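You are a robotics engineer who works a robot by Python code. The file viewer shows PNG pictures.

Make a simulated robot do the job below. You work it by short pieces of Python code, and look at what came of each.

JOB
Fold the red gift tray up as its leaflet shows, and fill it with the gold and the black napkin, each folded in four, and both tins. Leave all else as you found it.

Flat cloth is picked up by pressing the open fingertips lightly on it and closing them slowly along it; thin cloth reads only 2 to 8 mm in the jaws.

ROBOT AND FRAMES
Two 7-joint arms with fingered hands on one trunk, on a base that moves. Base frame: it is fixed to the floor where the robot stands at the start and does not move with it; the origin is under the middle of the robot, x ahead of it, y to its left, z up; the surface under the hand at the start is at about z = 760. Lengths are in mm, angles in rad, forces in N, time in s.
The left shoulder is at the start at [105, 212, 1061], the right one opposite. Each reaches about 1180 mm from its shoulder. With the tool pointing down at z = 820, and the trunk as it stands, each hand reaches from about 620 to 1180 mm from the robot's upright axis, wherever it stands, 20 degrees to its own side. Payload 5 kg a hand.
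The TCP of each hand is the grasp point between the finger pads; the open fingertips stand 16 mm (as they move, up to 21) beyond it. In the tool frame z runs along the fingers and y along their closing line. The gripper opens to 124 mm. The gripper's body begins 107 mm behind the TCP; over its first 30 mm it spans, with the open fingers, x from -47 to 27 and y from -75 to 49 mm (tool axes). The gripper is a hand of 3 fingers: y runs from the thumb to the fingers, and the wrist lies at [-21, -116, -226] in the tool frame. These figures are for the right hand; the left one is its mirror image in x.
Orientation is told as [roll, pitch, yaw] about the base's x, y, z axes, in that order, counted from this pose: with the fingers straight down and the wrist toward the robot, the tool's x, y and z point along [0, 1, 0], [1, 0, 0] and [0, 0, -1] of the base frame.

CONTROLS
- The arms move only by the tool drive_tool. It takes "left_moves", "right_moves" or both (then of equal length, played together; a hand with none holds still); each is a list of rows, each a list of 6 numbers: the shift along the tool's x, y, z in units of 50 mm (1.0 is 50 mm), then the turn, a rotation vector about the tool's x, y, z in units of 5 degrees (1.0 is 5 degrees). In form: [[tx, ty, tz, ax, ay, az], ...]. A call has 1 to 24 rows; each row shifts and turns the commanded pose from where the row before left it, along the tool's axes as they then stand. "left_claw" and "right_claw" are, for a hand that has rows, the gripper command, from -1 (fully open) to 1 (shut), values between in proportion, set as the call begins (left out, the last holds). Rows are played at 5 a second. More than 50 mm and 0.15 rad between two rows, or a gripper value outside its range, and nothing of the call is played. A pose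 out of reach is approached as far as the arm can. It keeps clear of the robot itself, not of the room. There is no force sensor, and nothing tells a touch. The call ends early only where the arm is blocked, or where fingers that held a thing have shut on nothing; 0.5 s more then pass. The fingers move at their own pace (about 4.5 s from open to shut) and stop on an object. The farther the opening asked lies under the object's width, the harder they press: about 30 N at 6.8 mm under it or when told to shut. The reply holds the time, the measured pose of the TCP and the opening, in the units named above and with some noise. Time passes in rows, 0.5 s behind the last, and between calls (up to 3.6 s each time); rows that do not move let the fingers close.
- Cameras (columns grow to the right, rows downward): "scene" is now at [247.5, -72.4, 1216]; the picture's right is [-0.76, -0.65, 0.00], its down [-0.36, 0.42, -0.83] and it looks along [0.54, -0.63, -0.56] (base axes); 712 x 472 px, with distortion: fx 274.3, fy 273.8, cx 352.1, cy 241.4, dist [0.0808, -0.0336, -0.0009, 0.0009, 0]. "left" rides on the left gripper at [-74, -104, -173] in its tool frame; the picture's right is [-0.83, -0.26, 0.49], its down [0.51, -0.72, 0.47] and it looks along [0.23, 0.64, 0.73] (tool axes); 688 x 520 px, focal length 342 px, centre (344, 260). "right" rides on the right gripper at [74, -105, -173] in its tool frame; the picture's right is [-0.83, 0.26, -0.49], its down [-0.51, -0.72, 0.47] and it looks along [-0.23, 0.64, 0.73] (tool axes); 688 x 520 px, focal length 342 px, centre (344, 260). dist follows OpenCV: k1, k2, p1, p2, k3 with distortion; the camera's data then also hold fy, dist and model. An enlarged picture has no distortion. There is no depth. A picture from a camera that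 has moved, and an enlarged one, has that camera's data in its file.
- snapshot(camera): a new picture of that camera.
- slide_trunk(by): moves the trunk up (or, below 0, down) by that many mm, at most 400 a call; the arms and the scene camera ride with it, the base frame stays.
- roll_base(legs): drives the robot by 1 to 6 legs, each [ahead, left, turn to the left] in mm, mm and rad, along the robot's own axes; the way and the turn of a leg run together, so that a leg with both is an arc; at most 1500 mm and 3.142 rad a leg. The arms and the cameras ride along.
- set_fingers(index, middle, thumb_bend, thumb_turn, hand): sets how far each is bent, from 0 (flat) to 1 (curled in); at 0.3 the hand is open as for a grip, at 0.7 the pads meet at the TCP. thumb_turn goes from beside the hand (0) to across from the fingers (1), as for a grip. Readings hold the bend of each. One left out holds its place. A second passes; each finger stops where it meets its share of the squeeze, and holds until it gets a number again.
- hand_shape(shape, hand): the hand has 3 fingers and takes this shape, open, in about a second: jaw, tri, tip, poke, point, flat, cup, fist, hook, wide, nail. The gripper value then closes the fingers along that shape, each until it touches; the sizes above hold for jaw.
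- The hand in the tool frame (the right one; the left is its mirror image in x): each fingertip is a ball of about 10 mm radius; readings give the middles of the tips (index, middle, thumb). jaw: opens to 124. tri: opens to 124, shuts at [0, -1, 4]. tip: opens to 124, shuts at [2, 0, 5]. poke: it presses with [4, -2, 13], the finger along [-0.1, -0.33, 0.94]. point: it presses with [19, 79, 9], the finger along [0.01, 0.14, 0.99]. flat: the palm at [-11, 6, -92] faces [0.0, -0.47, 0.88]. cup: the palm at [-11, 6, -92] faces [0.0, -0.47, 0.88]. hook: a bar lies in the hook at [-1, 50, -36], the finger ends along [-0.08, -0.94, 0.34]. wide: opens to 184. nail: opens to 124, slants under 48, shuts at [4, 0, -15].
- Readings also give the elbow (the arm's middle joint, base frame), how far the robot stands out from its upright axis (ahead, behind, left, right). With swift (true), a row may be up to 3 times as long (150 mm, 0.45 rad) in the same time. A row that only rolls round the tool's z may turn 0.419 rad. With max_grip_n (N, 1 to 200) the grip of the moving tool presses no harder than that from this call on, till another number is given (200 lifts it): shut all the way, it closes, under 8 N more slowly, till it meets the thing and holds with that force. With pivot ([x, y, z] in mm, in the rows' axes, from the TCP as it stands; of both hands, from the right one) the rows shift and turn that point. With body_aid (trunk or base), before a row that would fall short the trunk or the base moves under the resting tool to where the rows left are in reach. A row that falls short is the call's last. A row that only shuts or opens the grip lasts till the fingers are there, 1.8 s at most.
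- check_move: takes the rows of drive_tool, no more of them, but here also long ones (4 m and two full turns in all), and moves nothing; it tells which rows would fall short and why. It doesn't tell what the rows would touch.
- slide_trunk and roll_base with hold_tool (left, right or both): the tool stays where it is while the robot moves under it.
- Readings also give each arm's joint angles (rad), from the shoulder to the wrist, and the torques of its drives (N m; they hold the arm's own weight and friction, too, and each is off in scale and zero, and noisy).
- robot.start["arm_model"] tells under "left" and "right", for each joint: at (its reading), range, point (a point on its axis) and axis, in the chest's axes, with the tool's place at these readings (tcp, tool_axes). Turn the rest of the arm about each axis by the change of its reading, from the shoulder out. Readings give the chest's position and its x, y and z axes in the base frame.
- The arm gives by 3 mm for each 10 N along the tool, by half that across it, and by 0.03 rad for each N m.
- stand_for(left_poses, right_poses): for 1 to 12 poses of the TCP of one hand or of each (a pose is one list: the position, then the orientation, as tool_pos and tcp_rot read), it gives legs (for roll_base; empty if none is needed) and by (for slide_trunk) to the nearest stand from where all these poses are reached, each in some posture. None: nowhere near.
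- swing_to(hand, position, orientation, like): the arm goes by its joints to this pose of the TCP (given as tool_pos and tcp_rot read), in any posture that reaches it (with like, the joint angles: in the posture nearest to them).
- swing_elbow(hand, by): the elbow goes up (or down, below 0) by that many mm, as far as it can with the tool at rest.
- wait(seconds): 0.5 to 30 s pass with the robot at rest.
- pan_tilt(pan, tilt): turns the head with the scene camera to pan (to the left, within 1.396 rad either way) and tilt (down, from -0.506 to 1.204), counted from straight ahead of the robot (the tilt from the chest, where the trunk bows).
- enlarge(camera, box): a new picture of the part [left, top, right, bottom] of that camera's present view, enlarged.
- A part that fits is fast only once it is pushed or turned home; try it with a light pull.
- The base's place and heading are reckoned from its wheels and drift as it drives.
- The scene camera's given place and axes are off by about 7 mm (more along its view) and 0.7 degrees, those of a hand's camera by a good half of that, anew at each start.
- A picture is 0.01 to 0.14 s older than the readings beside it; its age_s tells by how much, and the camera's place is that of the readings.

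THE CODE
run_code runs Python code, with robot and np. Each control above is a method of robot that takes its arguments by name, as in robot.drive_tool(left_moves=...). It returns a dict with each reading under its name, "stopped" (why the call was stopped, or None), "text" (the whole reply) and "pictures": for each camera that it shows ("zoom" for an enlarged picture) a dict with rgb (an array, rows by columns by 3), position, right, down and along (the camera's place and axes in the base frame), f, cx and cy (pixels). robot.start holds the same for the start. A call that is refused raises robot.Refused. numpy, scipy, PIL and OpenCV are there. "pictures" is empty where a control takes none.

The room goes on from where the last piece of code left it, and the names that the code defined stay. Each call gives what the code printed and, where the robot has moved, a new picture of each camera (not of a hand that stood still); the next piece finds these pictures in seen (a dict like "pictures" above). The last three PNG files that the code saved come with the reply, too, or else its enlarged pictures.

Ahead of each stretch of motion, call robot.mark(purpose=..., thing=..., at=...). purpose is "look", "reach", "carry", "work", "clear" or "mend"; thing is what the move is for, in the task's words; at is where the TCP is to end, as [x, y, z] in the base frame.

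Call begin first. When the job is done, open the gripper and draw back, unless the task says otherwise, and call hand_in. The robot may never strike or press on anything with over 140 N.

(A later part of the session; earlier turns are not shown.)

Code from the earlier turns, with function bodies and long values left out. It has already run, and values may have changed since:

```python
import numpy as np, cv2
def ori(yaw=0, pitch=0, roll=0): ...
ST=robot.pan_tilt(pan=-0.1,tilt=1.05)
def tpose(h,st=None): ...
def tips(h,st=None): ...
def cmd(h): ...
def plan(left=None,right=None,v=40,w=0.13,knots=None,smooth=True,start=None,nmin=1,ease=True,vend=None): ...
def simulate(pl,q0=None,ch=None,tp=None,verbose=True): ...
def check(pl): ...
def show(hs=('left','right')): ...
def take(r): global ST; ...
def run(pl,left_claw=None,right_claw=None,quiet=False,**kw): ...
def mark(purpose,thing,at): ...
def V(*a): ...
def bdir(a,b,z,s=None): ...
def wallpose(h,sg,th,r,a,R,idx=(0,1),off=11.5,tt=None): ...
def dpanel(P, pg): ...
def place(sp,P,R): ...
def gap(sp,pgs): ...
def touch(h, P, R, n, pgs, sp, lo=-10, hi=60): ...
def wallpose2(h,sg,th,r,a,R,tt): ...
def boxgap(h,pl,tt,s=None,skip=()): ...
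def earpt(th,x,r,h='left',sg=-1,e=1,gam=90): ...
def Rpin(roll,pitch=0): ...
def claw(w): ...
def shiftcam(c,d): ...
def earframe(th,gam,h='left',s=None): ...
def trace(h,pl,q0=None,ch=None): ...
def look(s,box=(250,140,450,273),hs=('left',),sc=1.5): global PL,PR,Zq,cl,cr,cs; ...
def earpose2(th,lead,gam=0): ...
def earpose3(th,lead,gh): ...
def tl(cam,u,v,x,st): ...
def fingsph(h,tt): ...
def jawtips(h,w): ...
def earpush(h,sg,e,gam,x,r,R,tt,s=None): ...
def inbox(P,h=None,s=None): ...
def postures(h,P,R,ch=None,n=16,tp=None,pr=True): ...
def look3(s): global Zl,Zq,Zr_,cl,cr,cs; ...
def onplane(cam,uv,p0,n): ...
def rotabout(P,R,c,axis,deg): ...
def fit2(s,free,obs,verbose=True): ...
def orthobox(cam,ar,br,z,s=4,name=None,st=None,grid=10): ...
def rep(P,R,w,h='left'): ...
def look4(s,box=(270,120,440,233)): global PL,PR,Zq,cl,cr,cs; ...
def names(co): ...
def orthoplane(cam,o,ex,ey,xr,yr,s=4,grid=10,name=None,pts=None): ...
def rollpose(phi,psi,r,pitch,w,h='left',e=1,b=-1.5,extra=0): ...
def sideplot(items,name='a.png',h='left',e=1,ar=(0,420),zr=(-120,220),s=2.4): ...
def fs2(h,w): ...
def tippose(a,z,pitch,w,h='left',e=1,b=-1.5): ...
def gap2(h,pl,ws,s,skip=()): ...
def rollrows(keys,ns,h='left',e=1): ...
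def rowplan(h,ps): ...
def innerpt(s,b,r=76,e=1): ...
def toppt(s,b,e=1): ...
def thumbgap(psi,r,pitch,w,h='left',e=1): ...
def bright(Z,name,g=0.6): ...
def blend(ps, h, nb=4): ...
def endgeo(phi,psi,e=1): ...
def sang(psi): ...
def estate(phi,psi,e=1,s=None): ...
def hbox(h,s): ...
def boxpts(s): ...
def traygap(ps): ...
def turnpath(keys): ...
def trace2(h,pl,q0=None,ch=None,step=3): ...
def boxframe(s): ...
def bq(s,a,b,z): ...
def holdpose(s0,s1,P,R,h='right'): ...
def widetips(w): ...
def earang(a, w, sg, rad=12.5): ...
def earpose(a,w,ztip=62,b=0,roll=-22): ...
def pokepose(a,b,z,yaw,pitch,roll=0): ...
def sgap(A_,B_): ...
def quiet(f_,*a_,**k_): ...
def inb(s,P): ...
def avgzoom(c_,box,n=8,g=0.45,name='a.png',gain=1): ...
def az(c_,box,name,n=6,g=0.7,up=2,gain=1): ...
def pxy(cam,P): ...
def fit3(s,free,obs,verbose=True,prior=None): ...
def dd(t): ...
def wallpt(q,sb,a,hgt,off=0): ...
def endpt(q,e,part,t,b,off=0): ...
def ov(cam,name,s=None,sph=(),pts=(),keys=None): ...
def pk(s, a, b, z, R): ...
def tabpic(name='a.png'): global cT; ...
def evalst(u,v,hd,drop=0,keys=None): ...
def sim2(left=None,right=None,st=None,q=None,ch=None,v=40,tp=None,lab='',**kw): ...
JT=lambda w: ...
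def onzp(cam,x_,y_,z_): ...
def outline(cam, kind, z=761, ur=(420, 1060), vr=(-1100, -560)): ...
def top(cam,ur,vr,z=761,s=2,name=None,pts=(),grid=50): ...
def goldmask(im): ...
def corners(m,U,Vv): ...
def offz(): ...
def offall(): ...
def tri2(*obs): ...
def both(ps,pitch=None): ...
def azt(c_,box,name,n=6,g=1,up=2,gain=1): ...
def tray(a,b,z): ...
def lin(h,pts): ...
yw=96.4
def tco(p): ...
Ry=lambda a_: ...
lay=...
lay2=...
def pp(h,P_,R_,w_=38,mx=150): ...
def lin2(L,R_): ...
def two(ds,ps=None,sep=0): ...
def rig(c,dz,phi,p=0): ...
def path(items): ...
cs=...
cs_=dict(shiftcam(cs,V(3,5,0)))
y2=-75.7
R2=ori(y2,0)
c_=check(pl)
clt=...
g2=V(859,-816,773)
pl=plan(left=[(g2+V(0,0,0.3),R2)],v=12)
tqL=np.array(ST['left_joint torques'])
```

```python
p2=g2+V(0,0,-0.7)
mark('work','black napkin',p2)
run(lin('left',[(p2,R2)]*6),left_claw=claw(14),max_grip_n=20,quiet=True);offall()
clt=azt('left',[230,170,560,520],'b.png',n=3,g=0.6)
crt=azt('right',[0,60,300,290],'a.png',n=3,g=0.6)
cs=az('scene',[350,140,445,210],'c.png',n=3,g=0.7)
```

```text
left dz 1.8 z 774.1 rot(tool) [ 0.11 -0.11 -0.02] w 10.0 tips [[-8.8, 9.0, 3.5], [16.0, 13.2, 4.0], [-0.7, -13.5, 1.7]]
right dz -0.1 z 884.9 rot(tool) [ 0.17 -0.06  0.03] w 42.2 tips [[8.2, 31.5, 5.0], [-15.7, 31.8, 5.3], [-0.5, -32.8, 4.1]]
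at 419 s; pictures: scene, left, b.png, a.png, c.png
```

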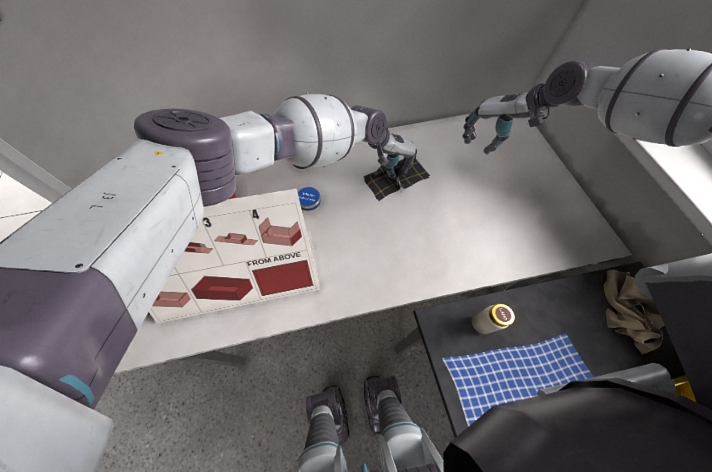

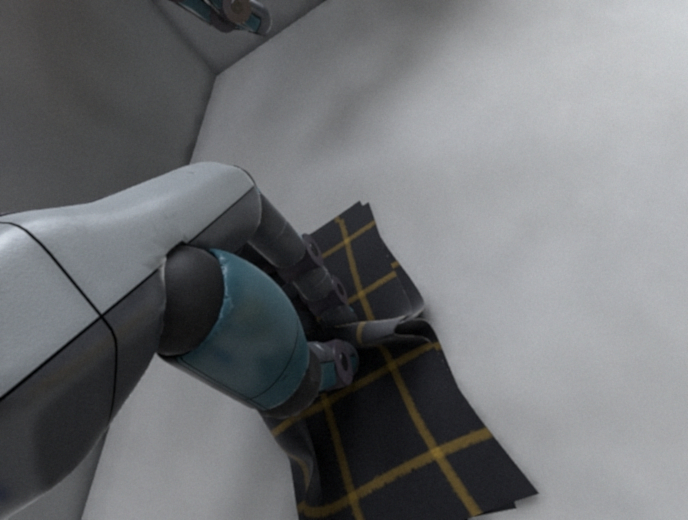

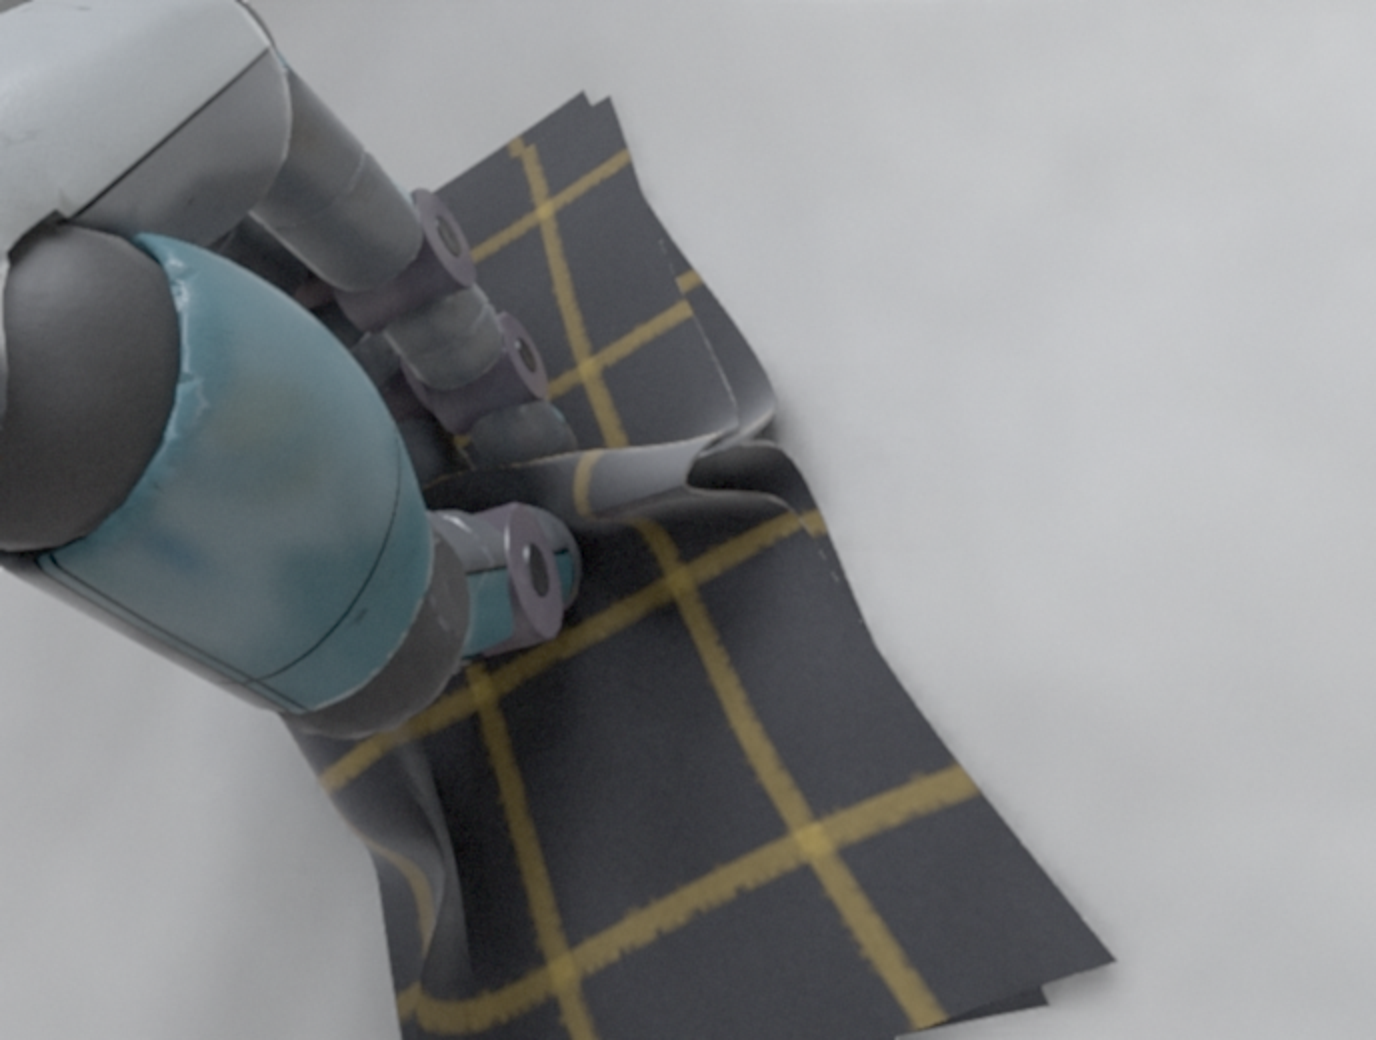

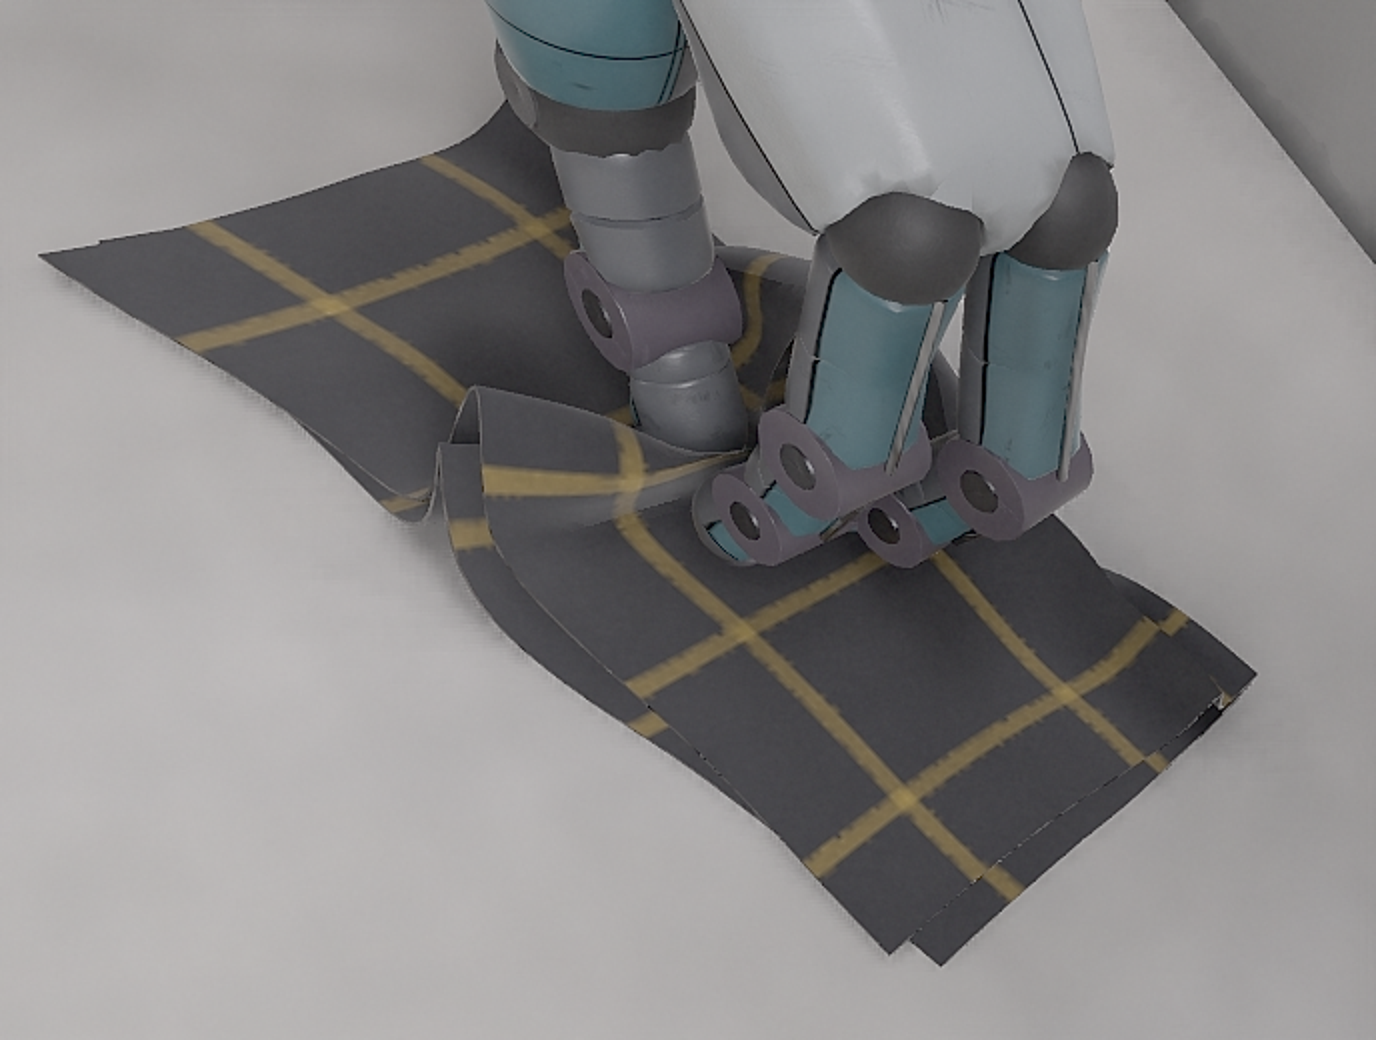

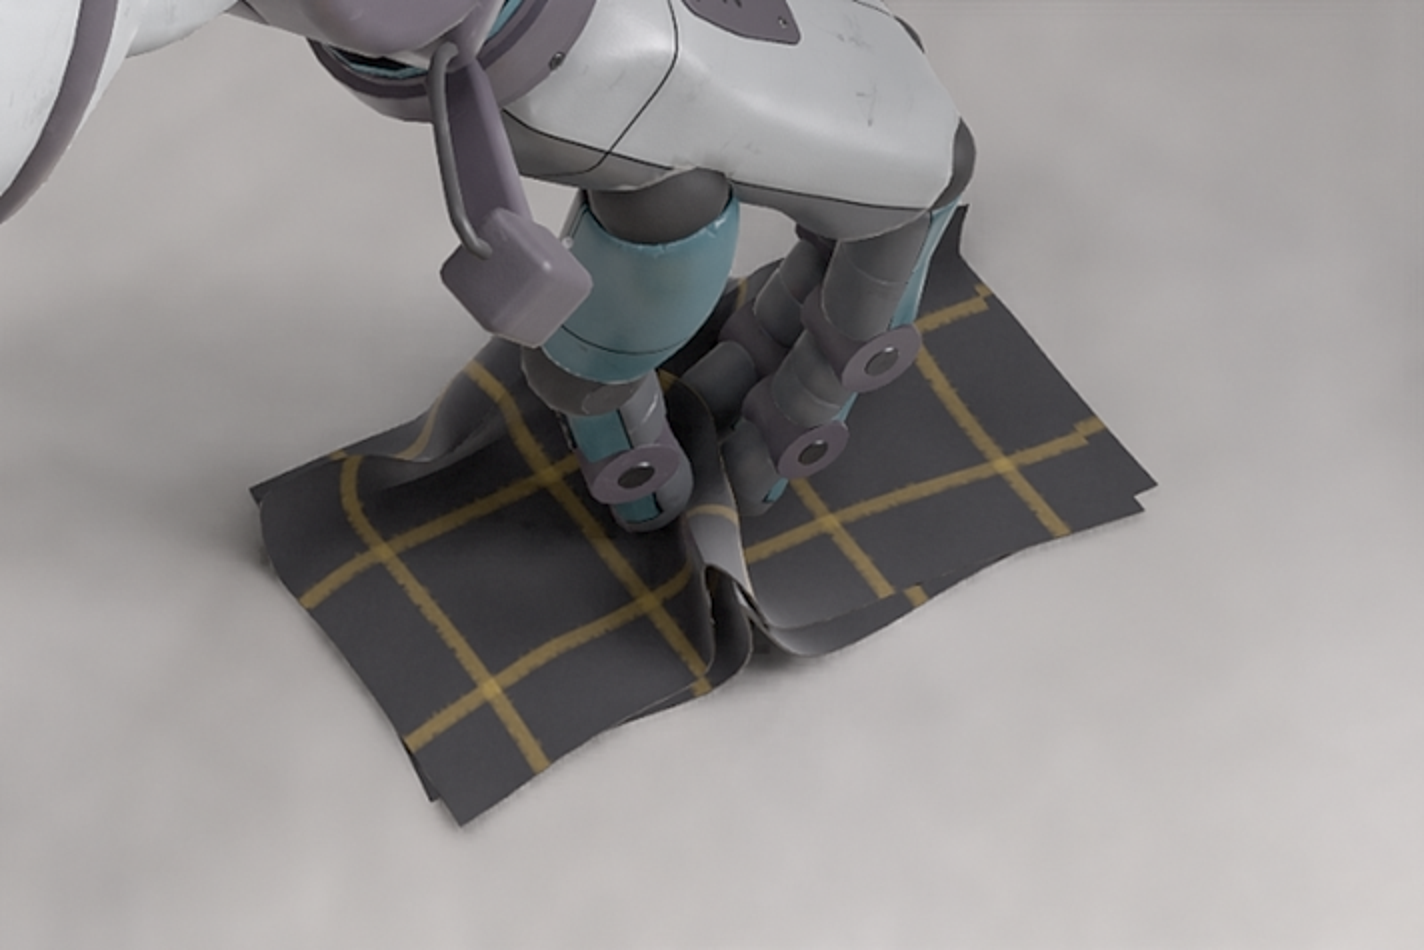

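```python
take(robot.drive_tool(left_moves=[[0]*6],left_claw=1,max_grip_n=10));offall()
mark('work','black napkin',p2+V(0,0,140))
pl=lin('left',[(p2+V(0,0,d),R2) for d in (5,13,24,38,54,72,90,108,124,136,142)]);simulate(pl,tp=JT(0))
run(pl,quiet=True);offall();show(('left',))
clt=azt('left',[230,200,560,520],'b.png',n=3,g=0.6)
crt=azt('right',[0,0,300,230],'a.png',n=3,g=0.6)
cs=az('scene',[350,125,455,205],'c.png',n=3,g=0.7)
```

```text
left dz 1.7 z 774.0 rot(tool) [ 0.23 -0.11 -0.02] w 7.6 tips [[-8.8, 9.0, 3.3], [15.7, 11.0, 4.2], [-1.3, -10.8, 3.0]]
right dz -0.1 z 884.9 rot(tool) [ 0.17 -0.06  0.03] w 42.2 tips [[8.2, 31.5, 5.0], [-15.7, 31.8, 5.3], [-0.5, -32.8, 4.1]]
sim left 11 rows {'leaf': 16, 'table': -2, 'wall': 187, 'err': 0, 'dq': 0} q [ 1.59  0.07 -1.85  1.2   1.69 -0.61 -0.25] elbow [ 655. -328. 1283.]
between arms 136
left dz 0.7 z 915.0 rot(tool) [ 0.11 -0.11 -0.07] w 2.8 tips [[-7.6, 8.2, 4.6], [16.8, 7.8, 2.7], [0.5, -11.9, 2.9]]
right dz 0.0 z 885.0 rot(tool) [0.17 0.   0.03] w 42.2 tips [[8.2, 31.5, 5.0], [-15.7, 31.8, 5.3], [-0.5, -32.8, 4.1]]
left tcp [ 859.  -816.1  915. ] off cmd [-0.  -0.1  0.7] [0.1 0.1 0.1] w 2.8 jaw bend [0.7, 0.71, 0.69, 1.0]
   tips [[853.6, -825.9, 910.4], [877.2, -819.4, 912.3], [856.5, -804.4, 912.1]] tool [[-7.6, 8.2, 4.6], [16.8, 7.8, 2.7], [0.5, -11.9, 2.9]]
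   q [1.6, 0.07, -1.87, 1.2, 1.71, -0.6, -0.26] tq [49.5, -5.5, 21.0, 3.4, 0.0, 1.1, 0.1] elbow [ 656. -329. 1287.] {'leaf': 127, 'table': 140, 'wall': 187}
t 422.8 between arms 139 stopped None
at 423 s; pictures: scene, left, b.png, a.png, c.png
```

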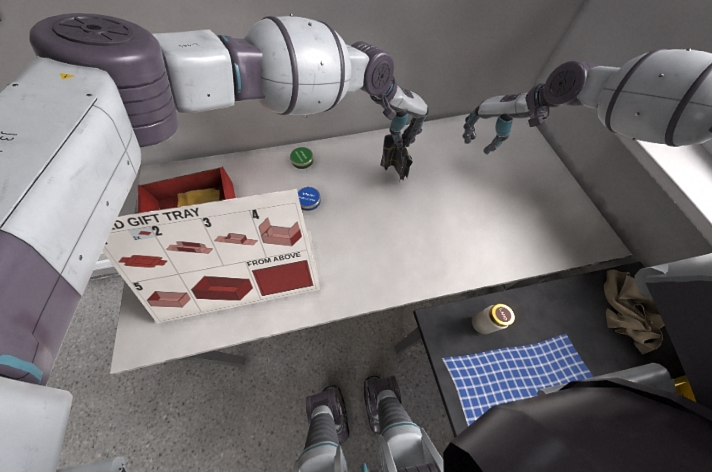

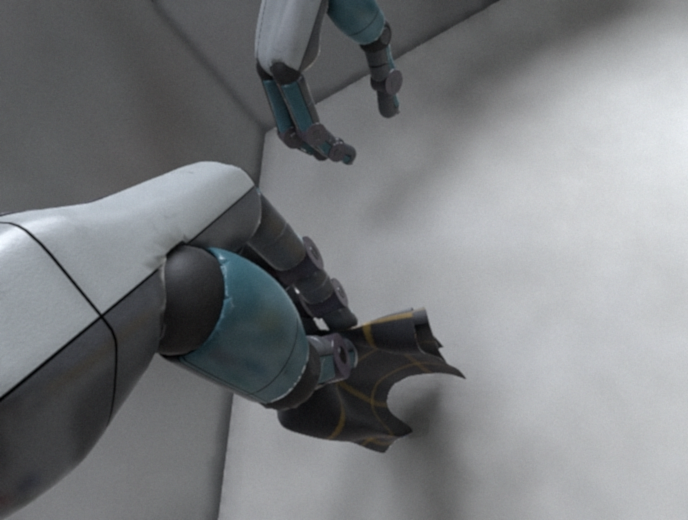

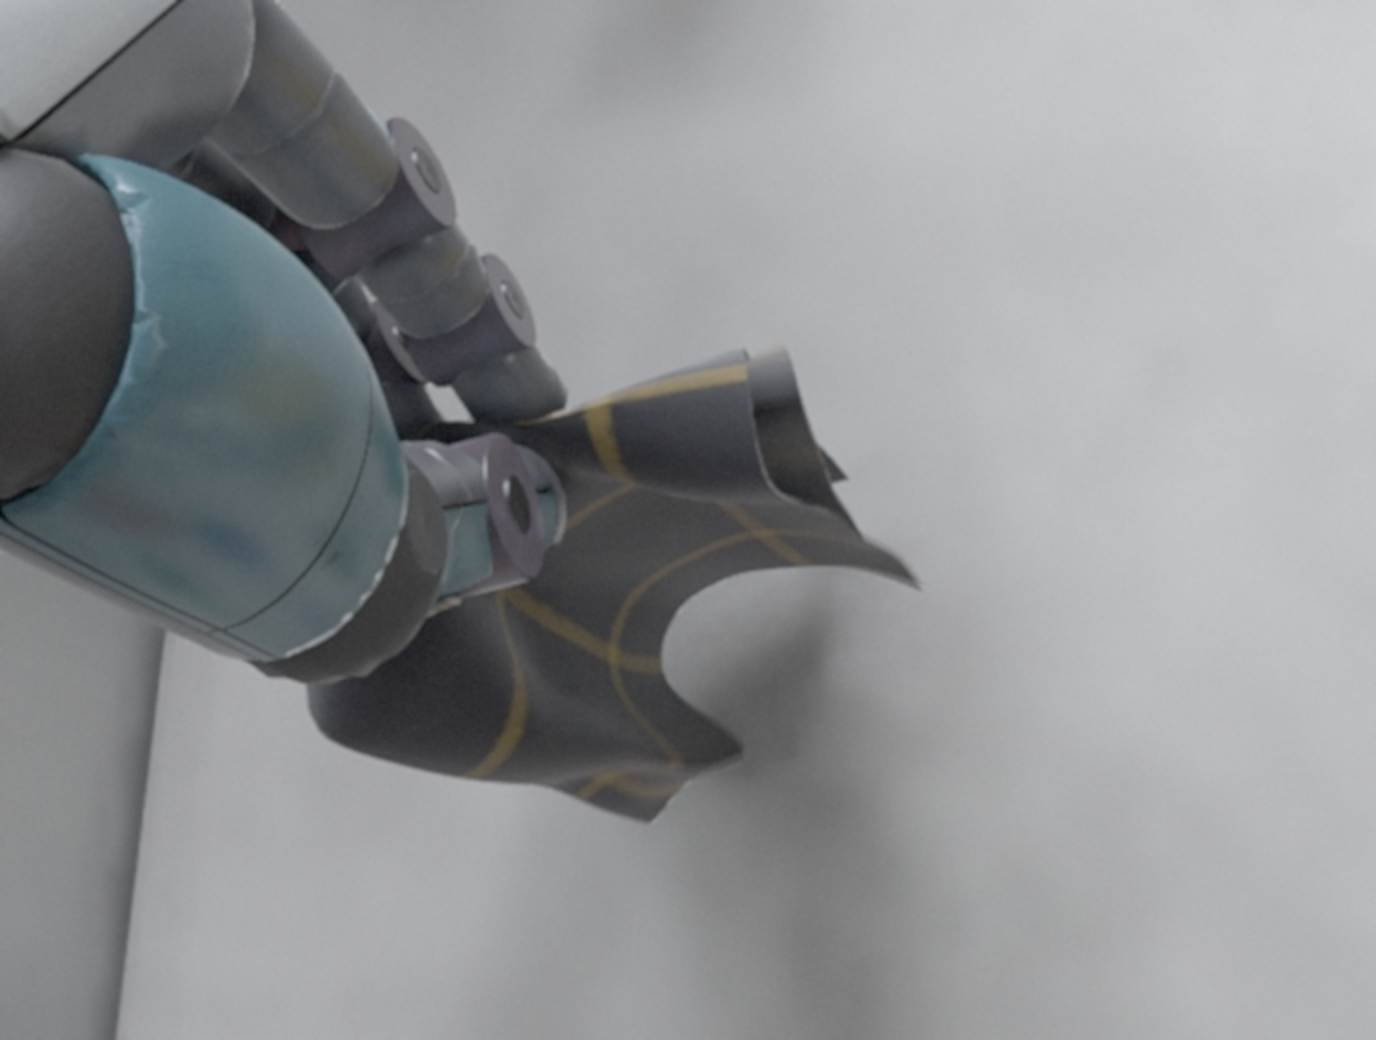

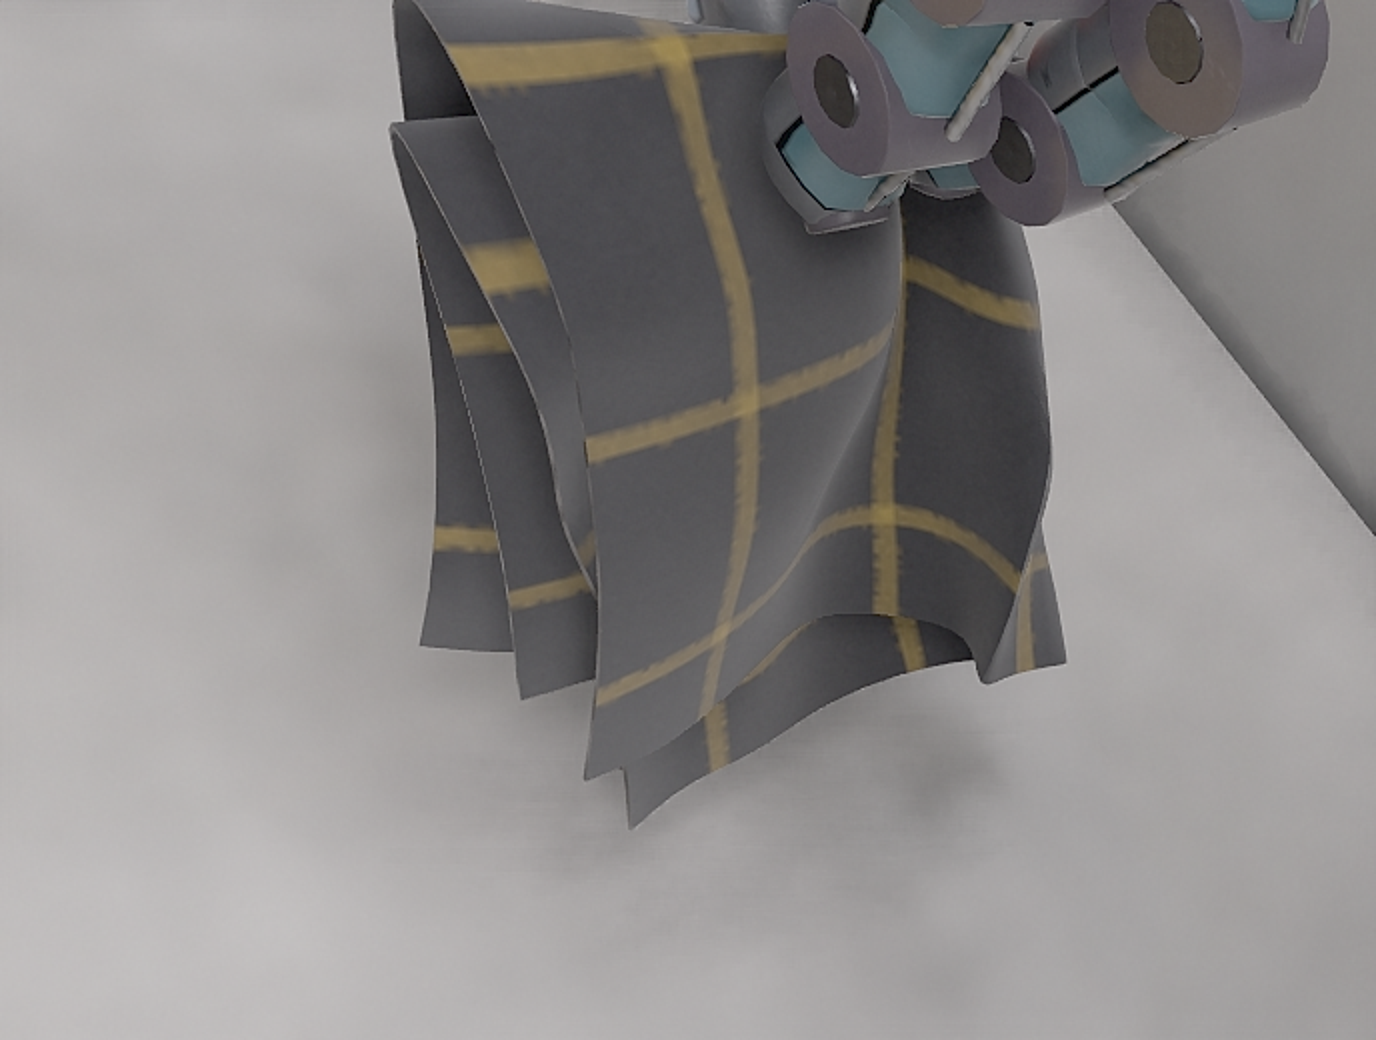

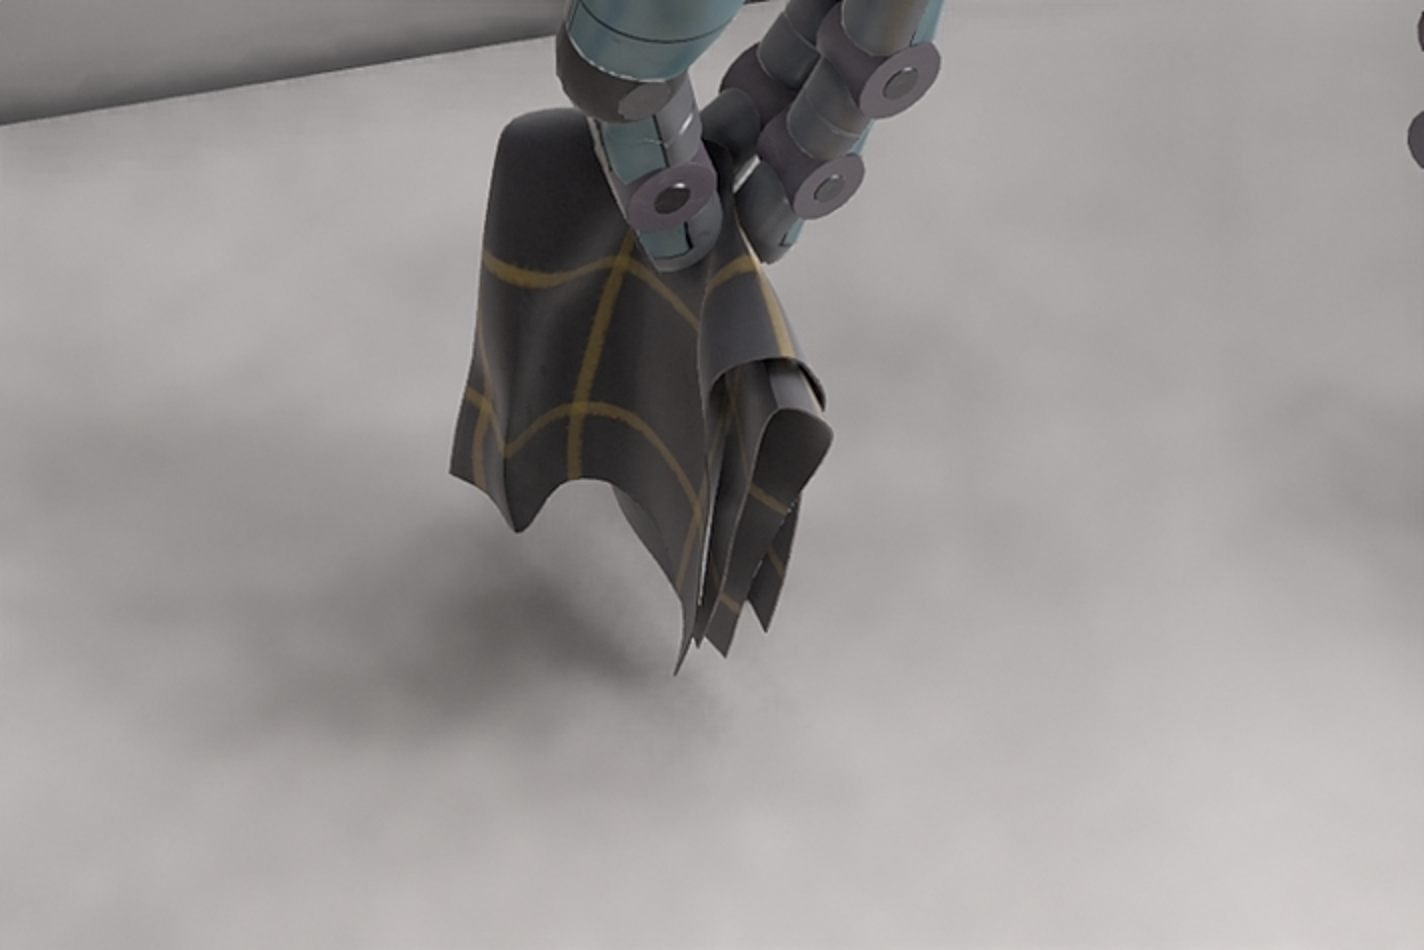

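```python
P_,R_=tpose('left')
cs_=dict(shiftcam(cs,-V(4,5,0)));cs_['up']=cs['up']
for nm,o in dict(hem=[(cs_,(675,676)),(clt,(921,589)),(crt,(421,645))],crease=[(cs_,(450,472)),(clt,(650,822))],ridge=[(cs_,(517,532)),(clt,(742,748))],hemF=[(cs_,(766,632)),(crt,(585,779))],hemF2=[(cs_,(726,658)),(crt,(632,829))],tophem=[(cs_,(785,357)),(clt,(746,372))],mid=[(cs_,(573,478)),(clt,(661,662))]).items():
    p,e=tri2(*o);print(nm,p.round(),e,'tool',((p-P_)@R_).round())
ST0={h:cmd(h) for h in ('left','right')};Q0={h:np.array(ST[h+'_joint angles']) for h in ('left','right')}
st,q=sim2(left=[(V(868,-725,950),ori(-35,0)),(V(880,-545,985),ori(20,0)),(V(875,-370,1000),ori(70,0)),(tray(-35,0,985),ori(yw,0))],st=ST0,q=Q0,tp=JT(0),lab='carry')
st,q=sim2(left=lay[:2]+lay2,st=st,q=q,tp=JT(0),lab='lay')
```

```text
hem [ 802. -805.  798.] [2.7, 3.2, 2.4] tool [-52. -25. 117.]
crease [ 874. -760.  814.] [2.2, 2.2] tool [ 29. -50. 101.]
ridge [ 850. -773.  813.] [1.8, 1.8] tool [  2. -44. 102.]
hemF [ 813. -837.  796.] [1.1, 1.1] tool [-49.   9. 120.]
hemF2 [ 825. -833.  772.] [0.9, 0.9] tool [-37.   9. 143.]
tophem [ 807. -818.  910.] [1.0, 1.0] tool [-51. -11.   5.]
mid [ 870. -796.  806.] [1.6, 1.6] tool [ 16. -17. 109.]
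-- carry
sim left 26 rows {'leaf': 127, 'table': 140, 'wall': 118, 'err': 0, 'dq': 3} q [ 1.73  0.75 -1.88  1.6   1.2  -1.8   2.57] elbow [ 560.  -24. 1350.]
sim right 26 rows {'leaf': 514, 'table': 109, 'wall': 213, 'err': 0, 'dq': 0} q [ 1.35  1.25 -1.61  1.48  1.8  -0.55 -0.51] elbow [  342. -1188.  1294.]
between arms 139
-- lay
sim left 9 rows {'leaf': 30, 'table': 13, 'wall': 113, 'err': 0, 'dq': 1} q [ 1.5   0.75 -1.96  1.38  1.07 -1.48  2.53] elbow [ 545.  -23. 1262.]
sim right 9 rows {'leaf': 514, 'table': 109, 'wall': 214, 'err': 0, 'dq': 0} q [ 1.35  1.25 -1.61  1.48  1.8  -0.55 -0.51] elbow [  342. -1188.  1294.]
between arms 273
at 423 s; pictures: none, as the robot has not moved
```

```python
pl=plan(left=[(V(868,-725,950),ori(-35,0)),(V(880,-545,985),ori(20,0)),(V(875,-370,998),ori(70,0)),(tray(-38,-4,985),ori(yw,0))],v=40,w=0.142)
simulate(pl,tp=JT(0));print(len(pl['left']))
mark('carry','black napkin',tray(-38,-4,985))
if len(pl['left'])<=25:
    c_=check(pl)
    if 'every row' in c_['text']:
        run(pl)
        clt=azt('left',[230,200,640,520],'b.png',n=3,g=0.6)
        cs=az('scene',[120,110,260,225],'c.png',n=3,g=0.7)
```

```text
sim left 24 rows {'leaf': 127, 'table': 140, 'wall': 122, 'err': 0, 'dq': 3} q [ 1.73  0.75 -1.88  1.61  1.2  -1.8   2.58] elbow [ 560.  -24. 1351.]
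between arms 139
25
check: every row is in reach
left fingertips at the last pose, as now bent (base frame): [[755.0, -477.0, 980.0], [731.0, -472.0, 982.0], [743.0, -494.0, 982.0]]
left tcp [ 861.1 -207.9  984.6] off cmd [-1.2 -0.7 -0.4] [ 0.2 -0.2 -0. ] w 2.6 jaw bend [0.7, 0.71, 0.69, 1.0]
   tips [[867.8, -198.9, 980.0], [843.5, -202.0, 981.9], [861.2, -218.3, 982.6]] tool [[-7.6, 8.2, 4.6], [16.8, 7.8, 2.7], [1.1, -10.3, 2.0]]
   q [1.72, 0.76, -1.85, 1.62, 1.18, -1.82, 2.58] tq [44.8, -2.5, 20.1, 3.2, -1.4, -0.9, 0.2] elbow [ 559.  -22. 1344.] {'leaf': 150, 'table': 209, 'wall': 123}
t 428.8 between arms 273 stopped None
at 430 s; pictures: scene, left, b.png, c.png
```

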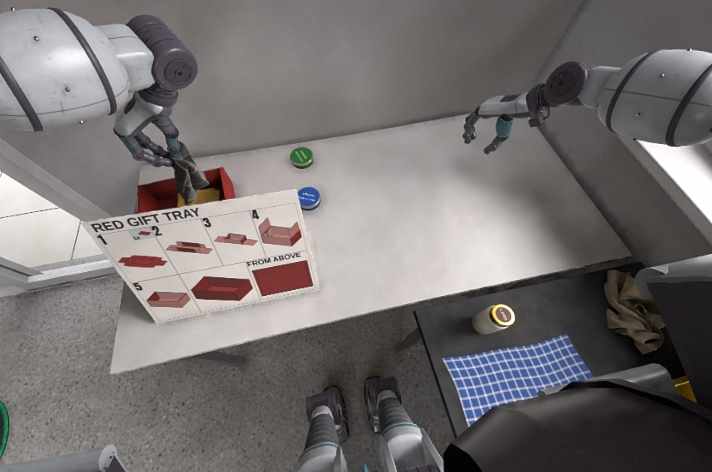

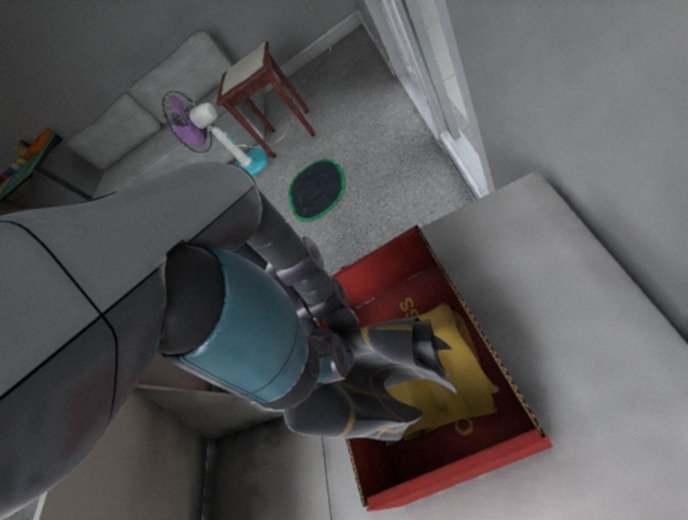

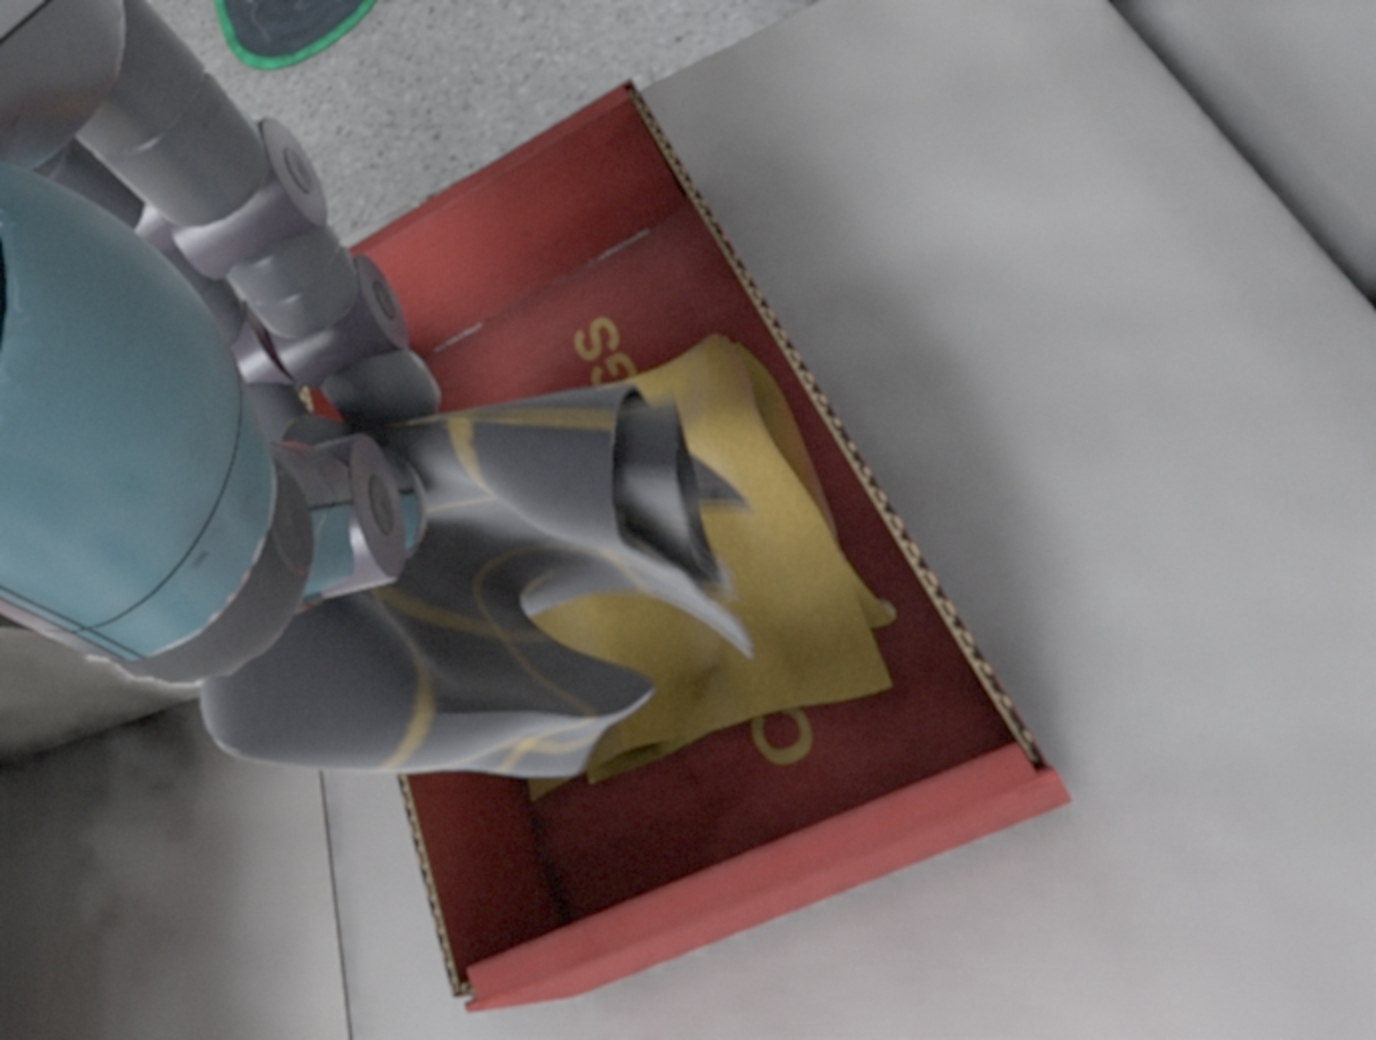

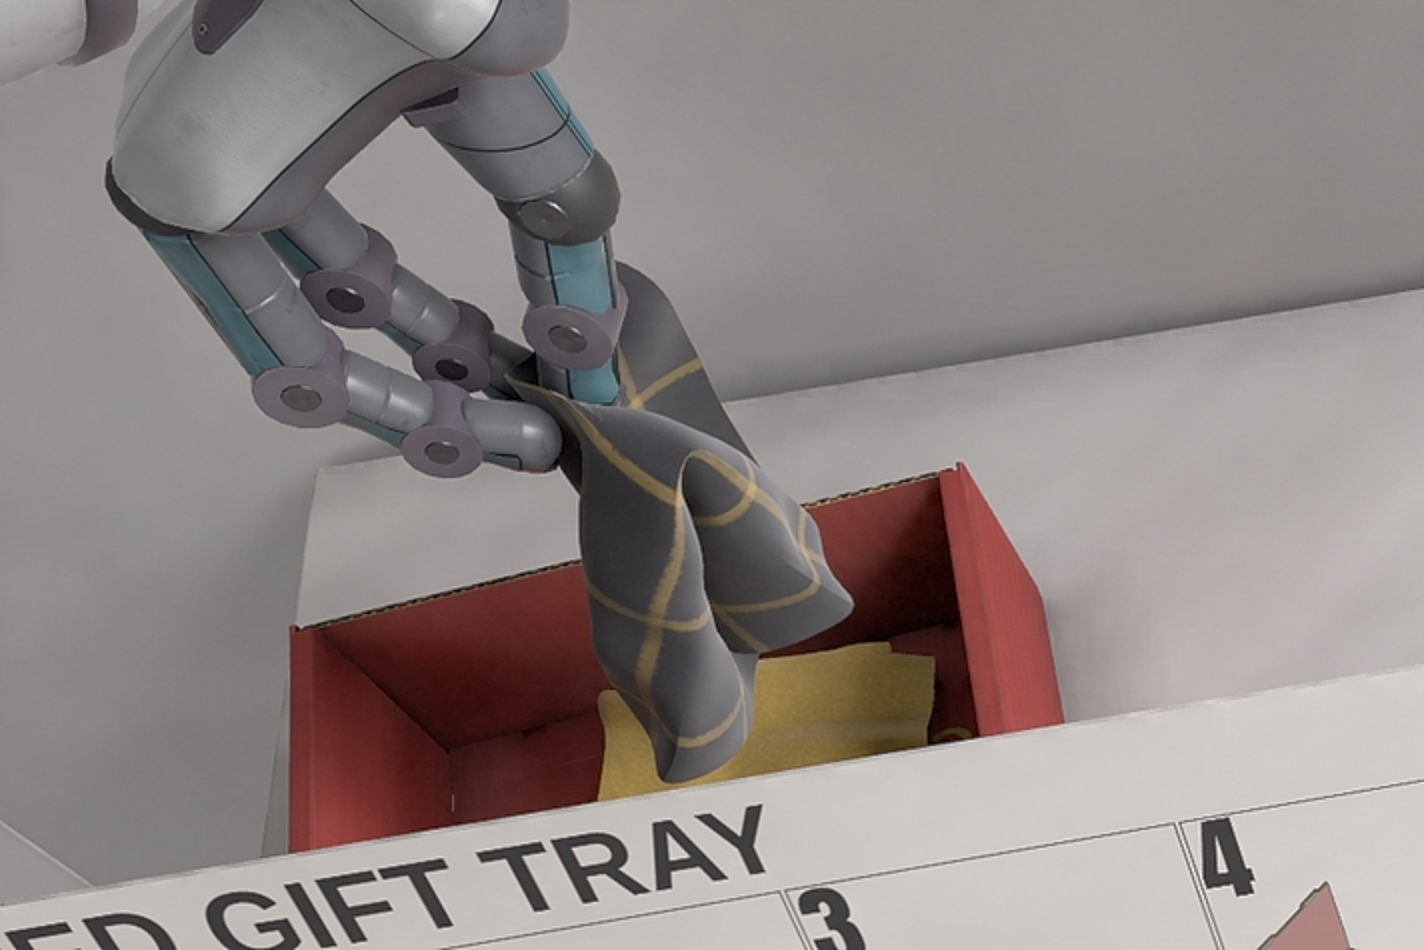

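```python
Rlay=ori(yw,0)
pl=plan(left=[(tray(-48,-4,945),Rlay),(tray(-80,-4,908),Rlay)],v=22)
simulate(pl,tp=JT(0))
mark('carry','black napkin',tray(47,-4,799))
run(pl)
clt=azt('left',[200,200,620,520],'b.png',n=3,g=0.6)
cs=az('scene',[140,130,260,215],'c.png',n=3,g=0.7)
```

```text
sim left 6 rows {'leaf': 115, 'table': 132, 'wall': 117, 'err': 0, 'dq': 0} q [ 1.62  0.65 -1.87  1.52  1.16 -1.75  2.64] elbow [ 583.  -63. 1302.]
between arms 273
left tcp [ 866.4 -250.1  908.1] off cmd [-0.6 -1.1  0.1] [ 0.2 -0.2 -0.1] w 2.6 jaw bend [0.7, 0.71, 0.69, 1.0]
   tips [[873.0, -241.1, 903.5], [848.8, -244.2, 905.4], [866.4, -260.4, 906.1]] tool [[-7.6, 8.2, 4.6], [16.8, 7.8, 2.7], [1.1, -10.3, 2.0]]
   q [1.61, 0.65, -1.86, 1.53, 1.15, -1.76, 2.64] tq [45.8, -0.1, 20.2, 3.7, -1.2, -0.9, 0.2] elbow [ 583.  -63. 1300.] {'leaf': 114, 'table': 133, 'wall': 118}
t 431.4 between arms 273 stopped None
at 432 s; pictures: scene, left, b.png, c.png
```

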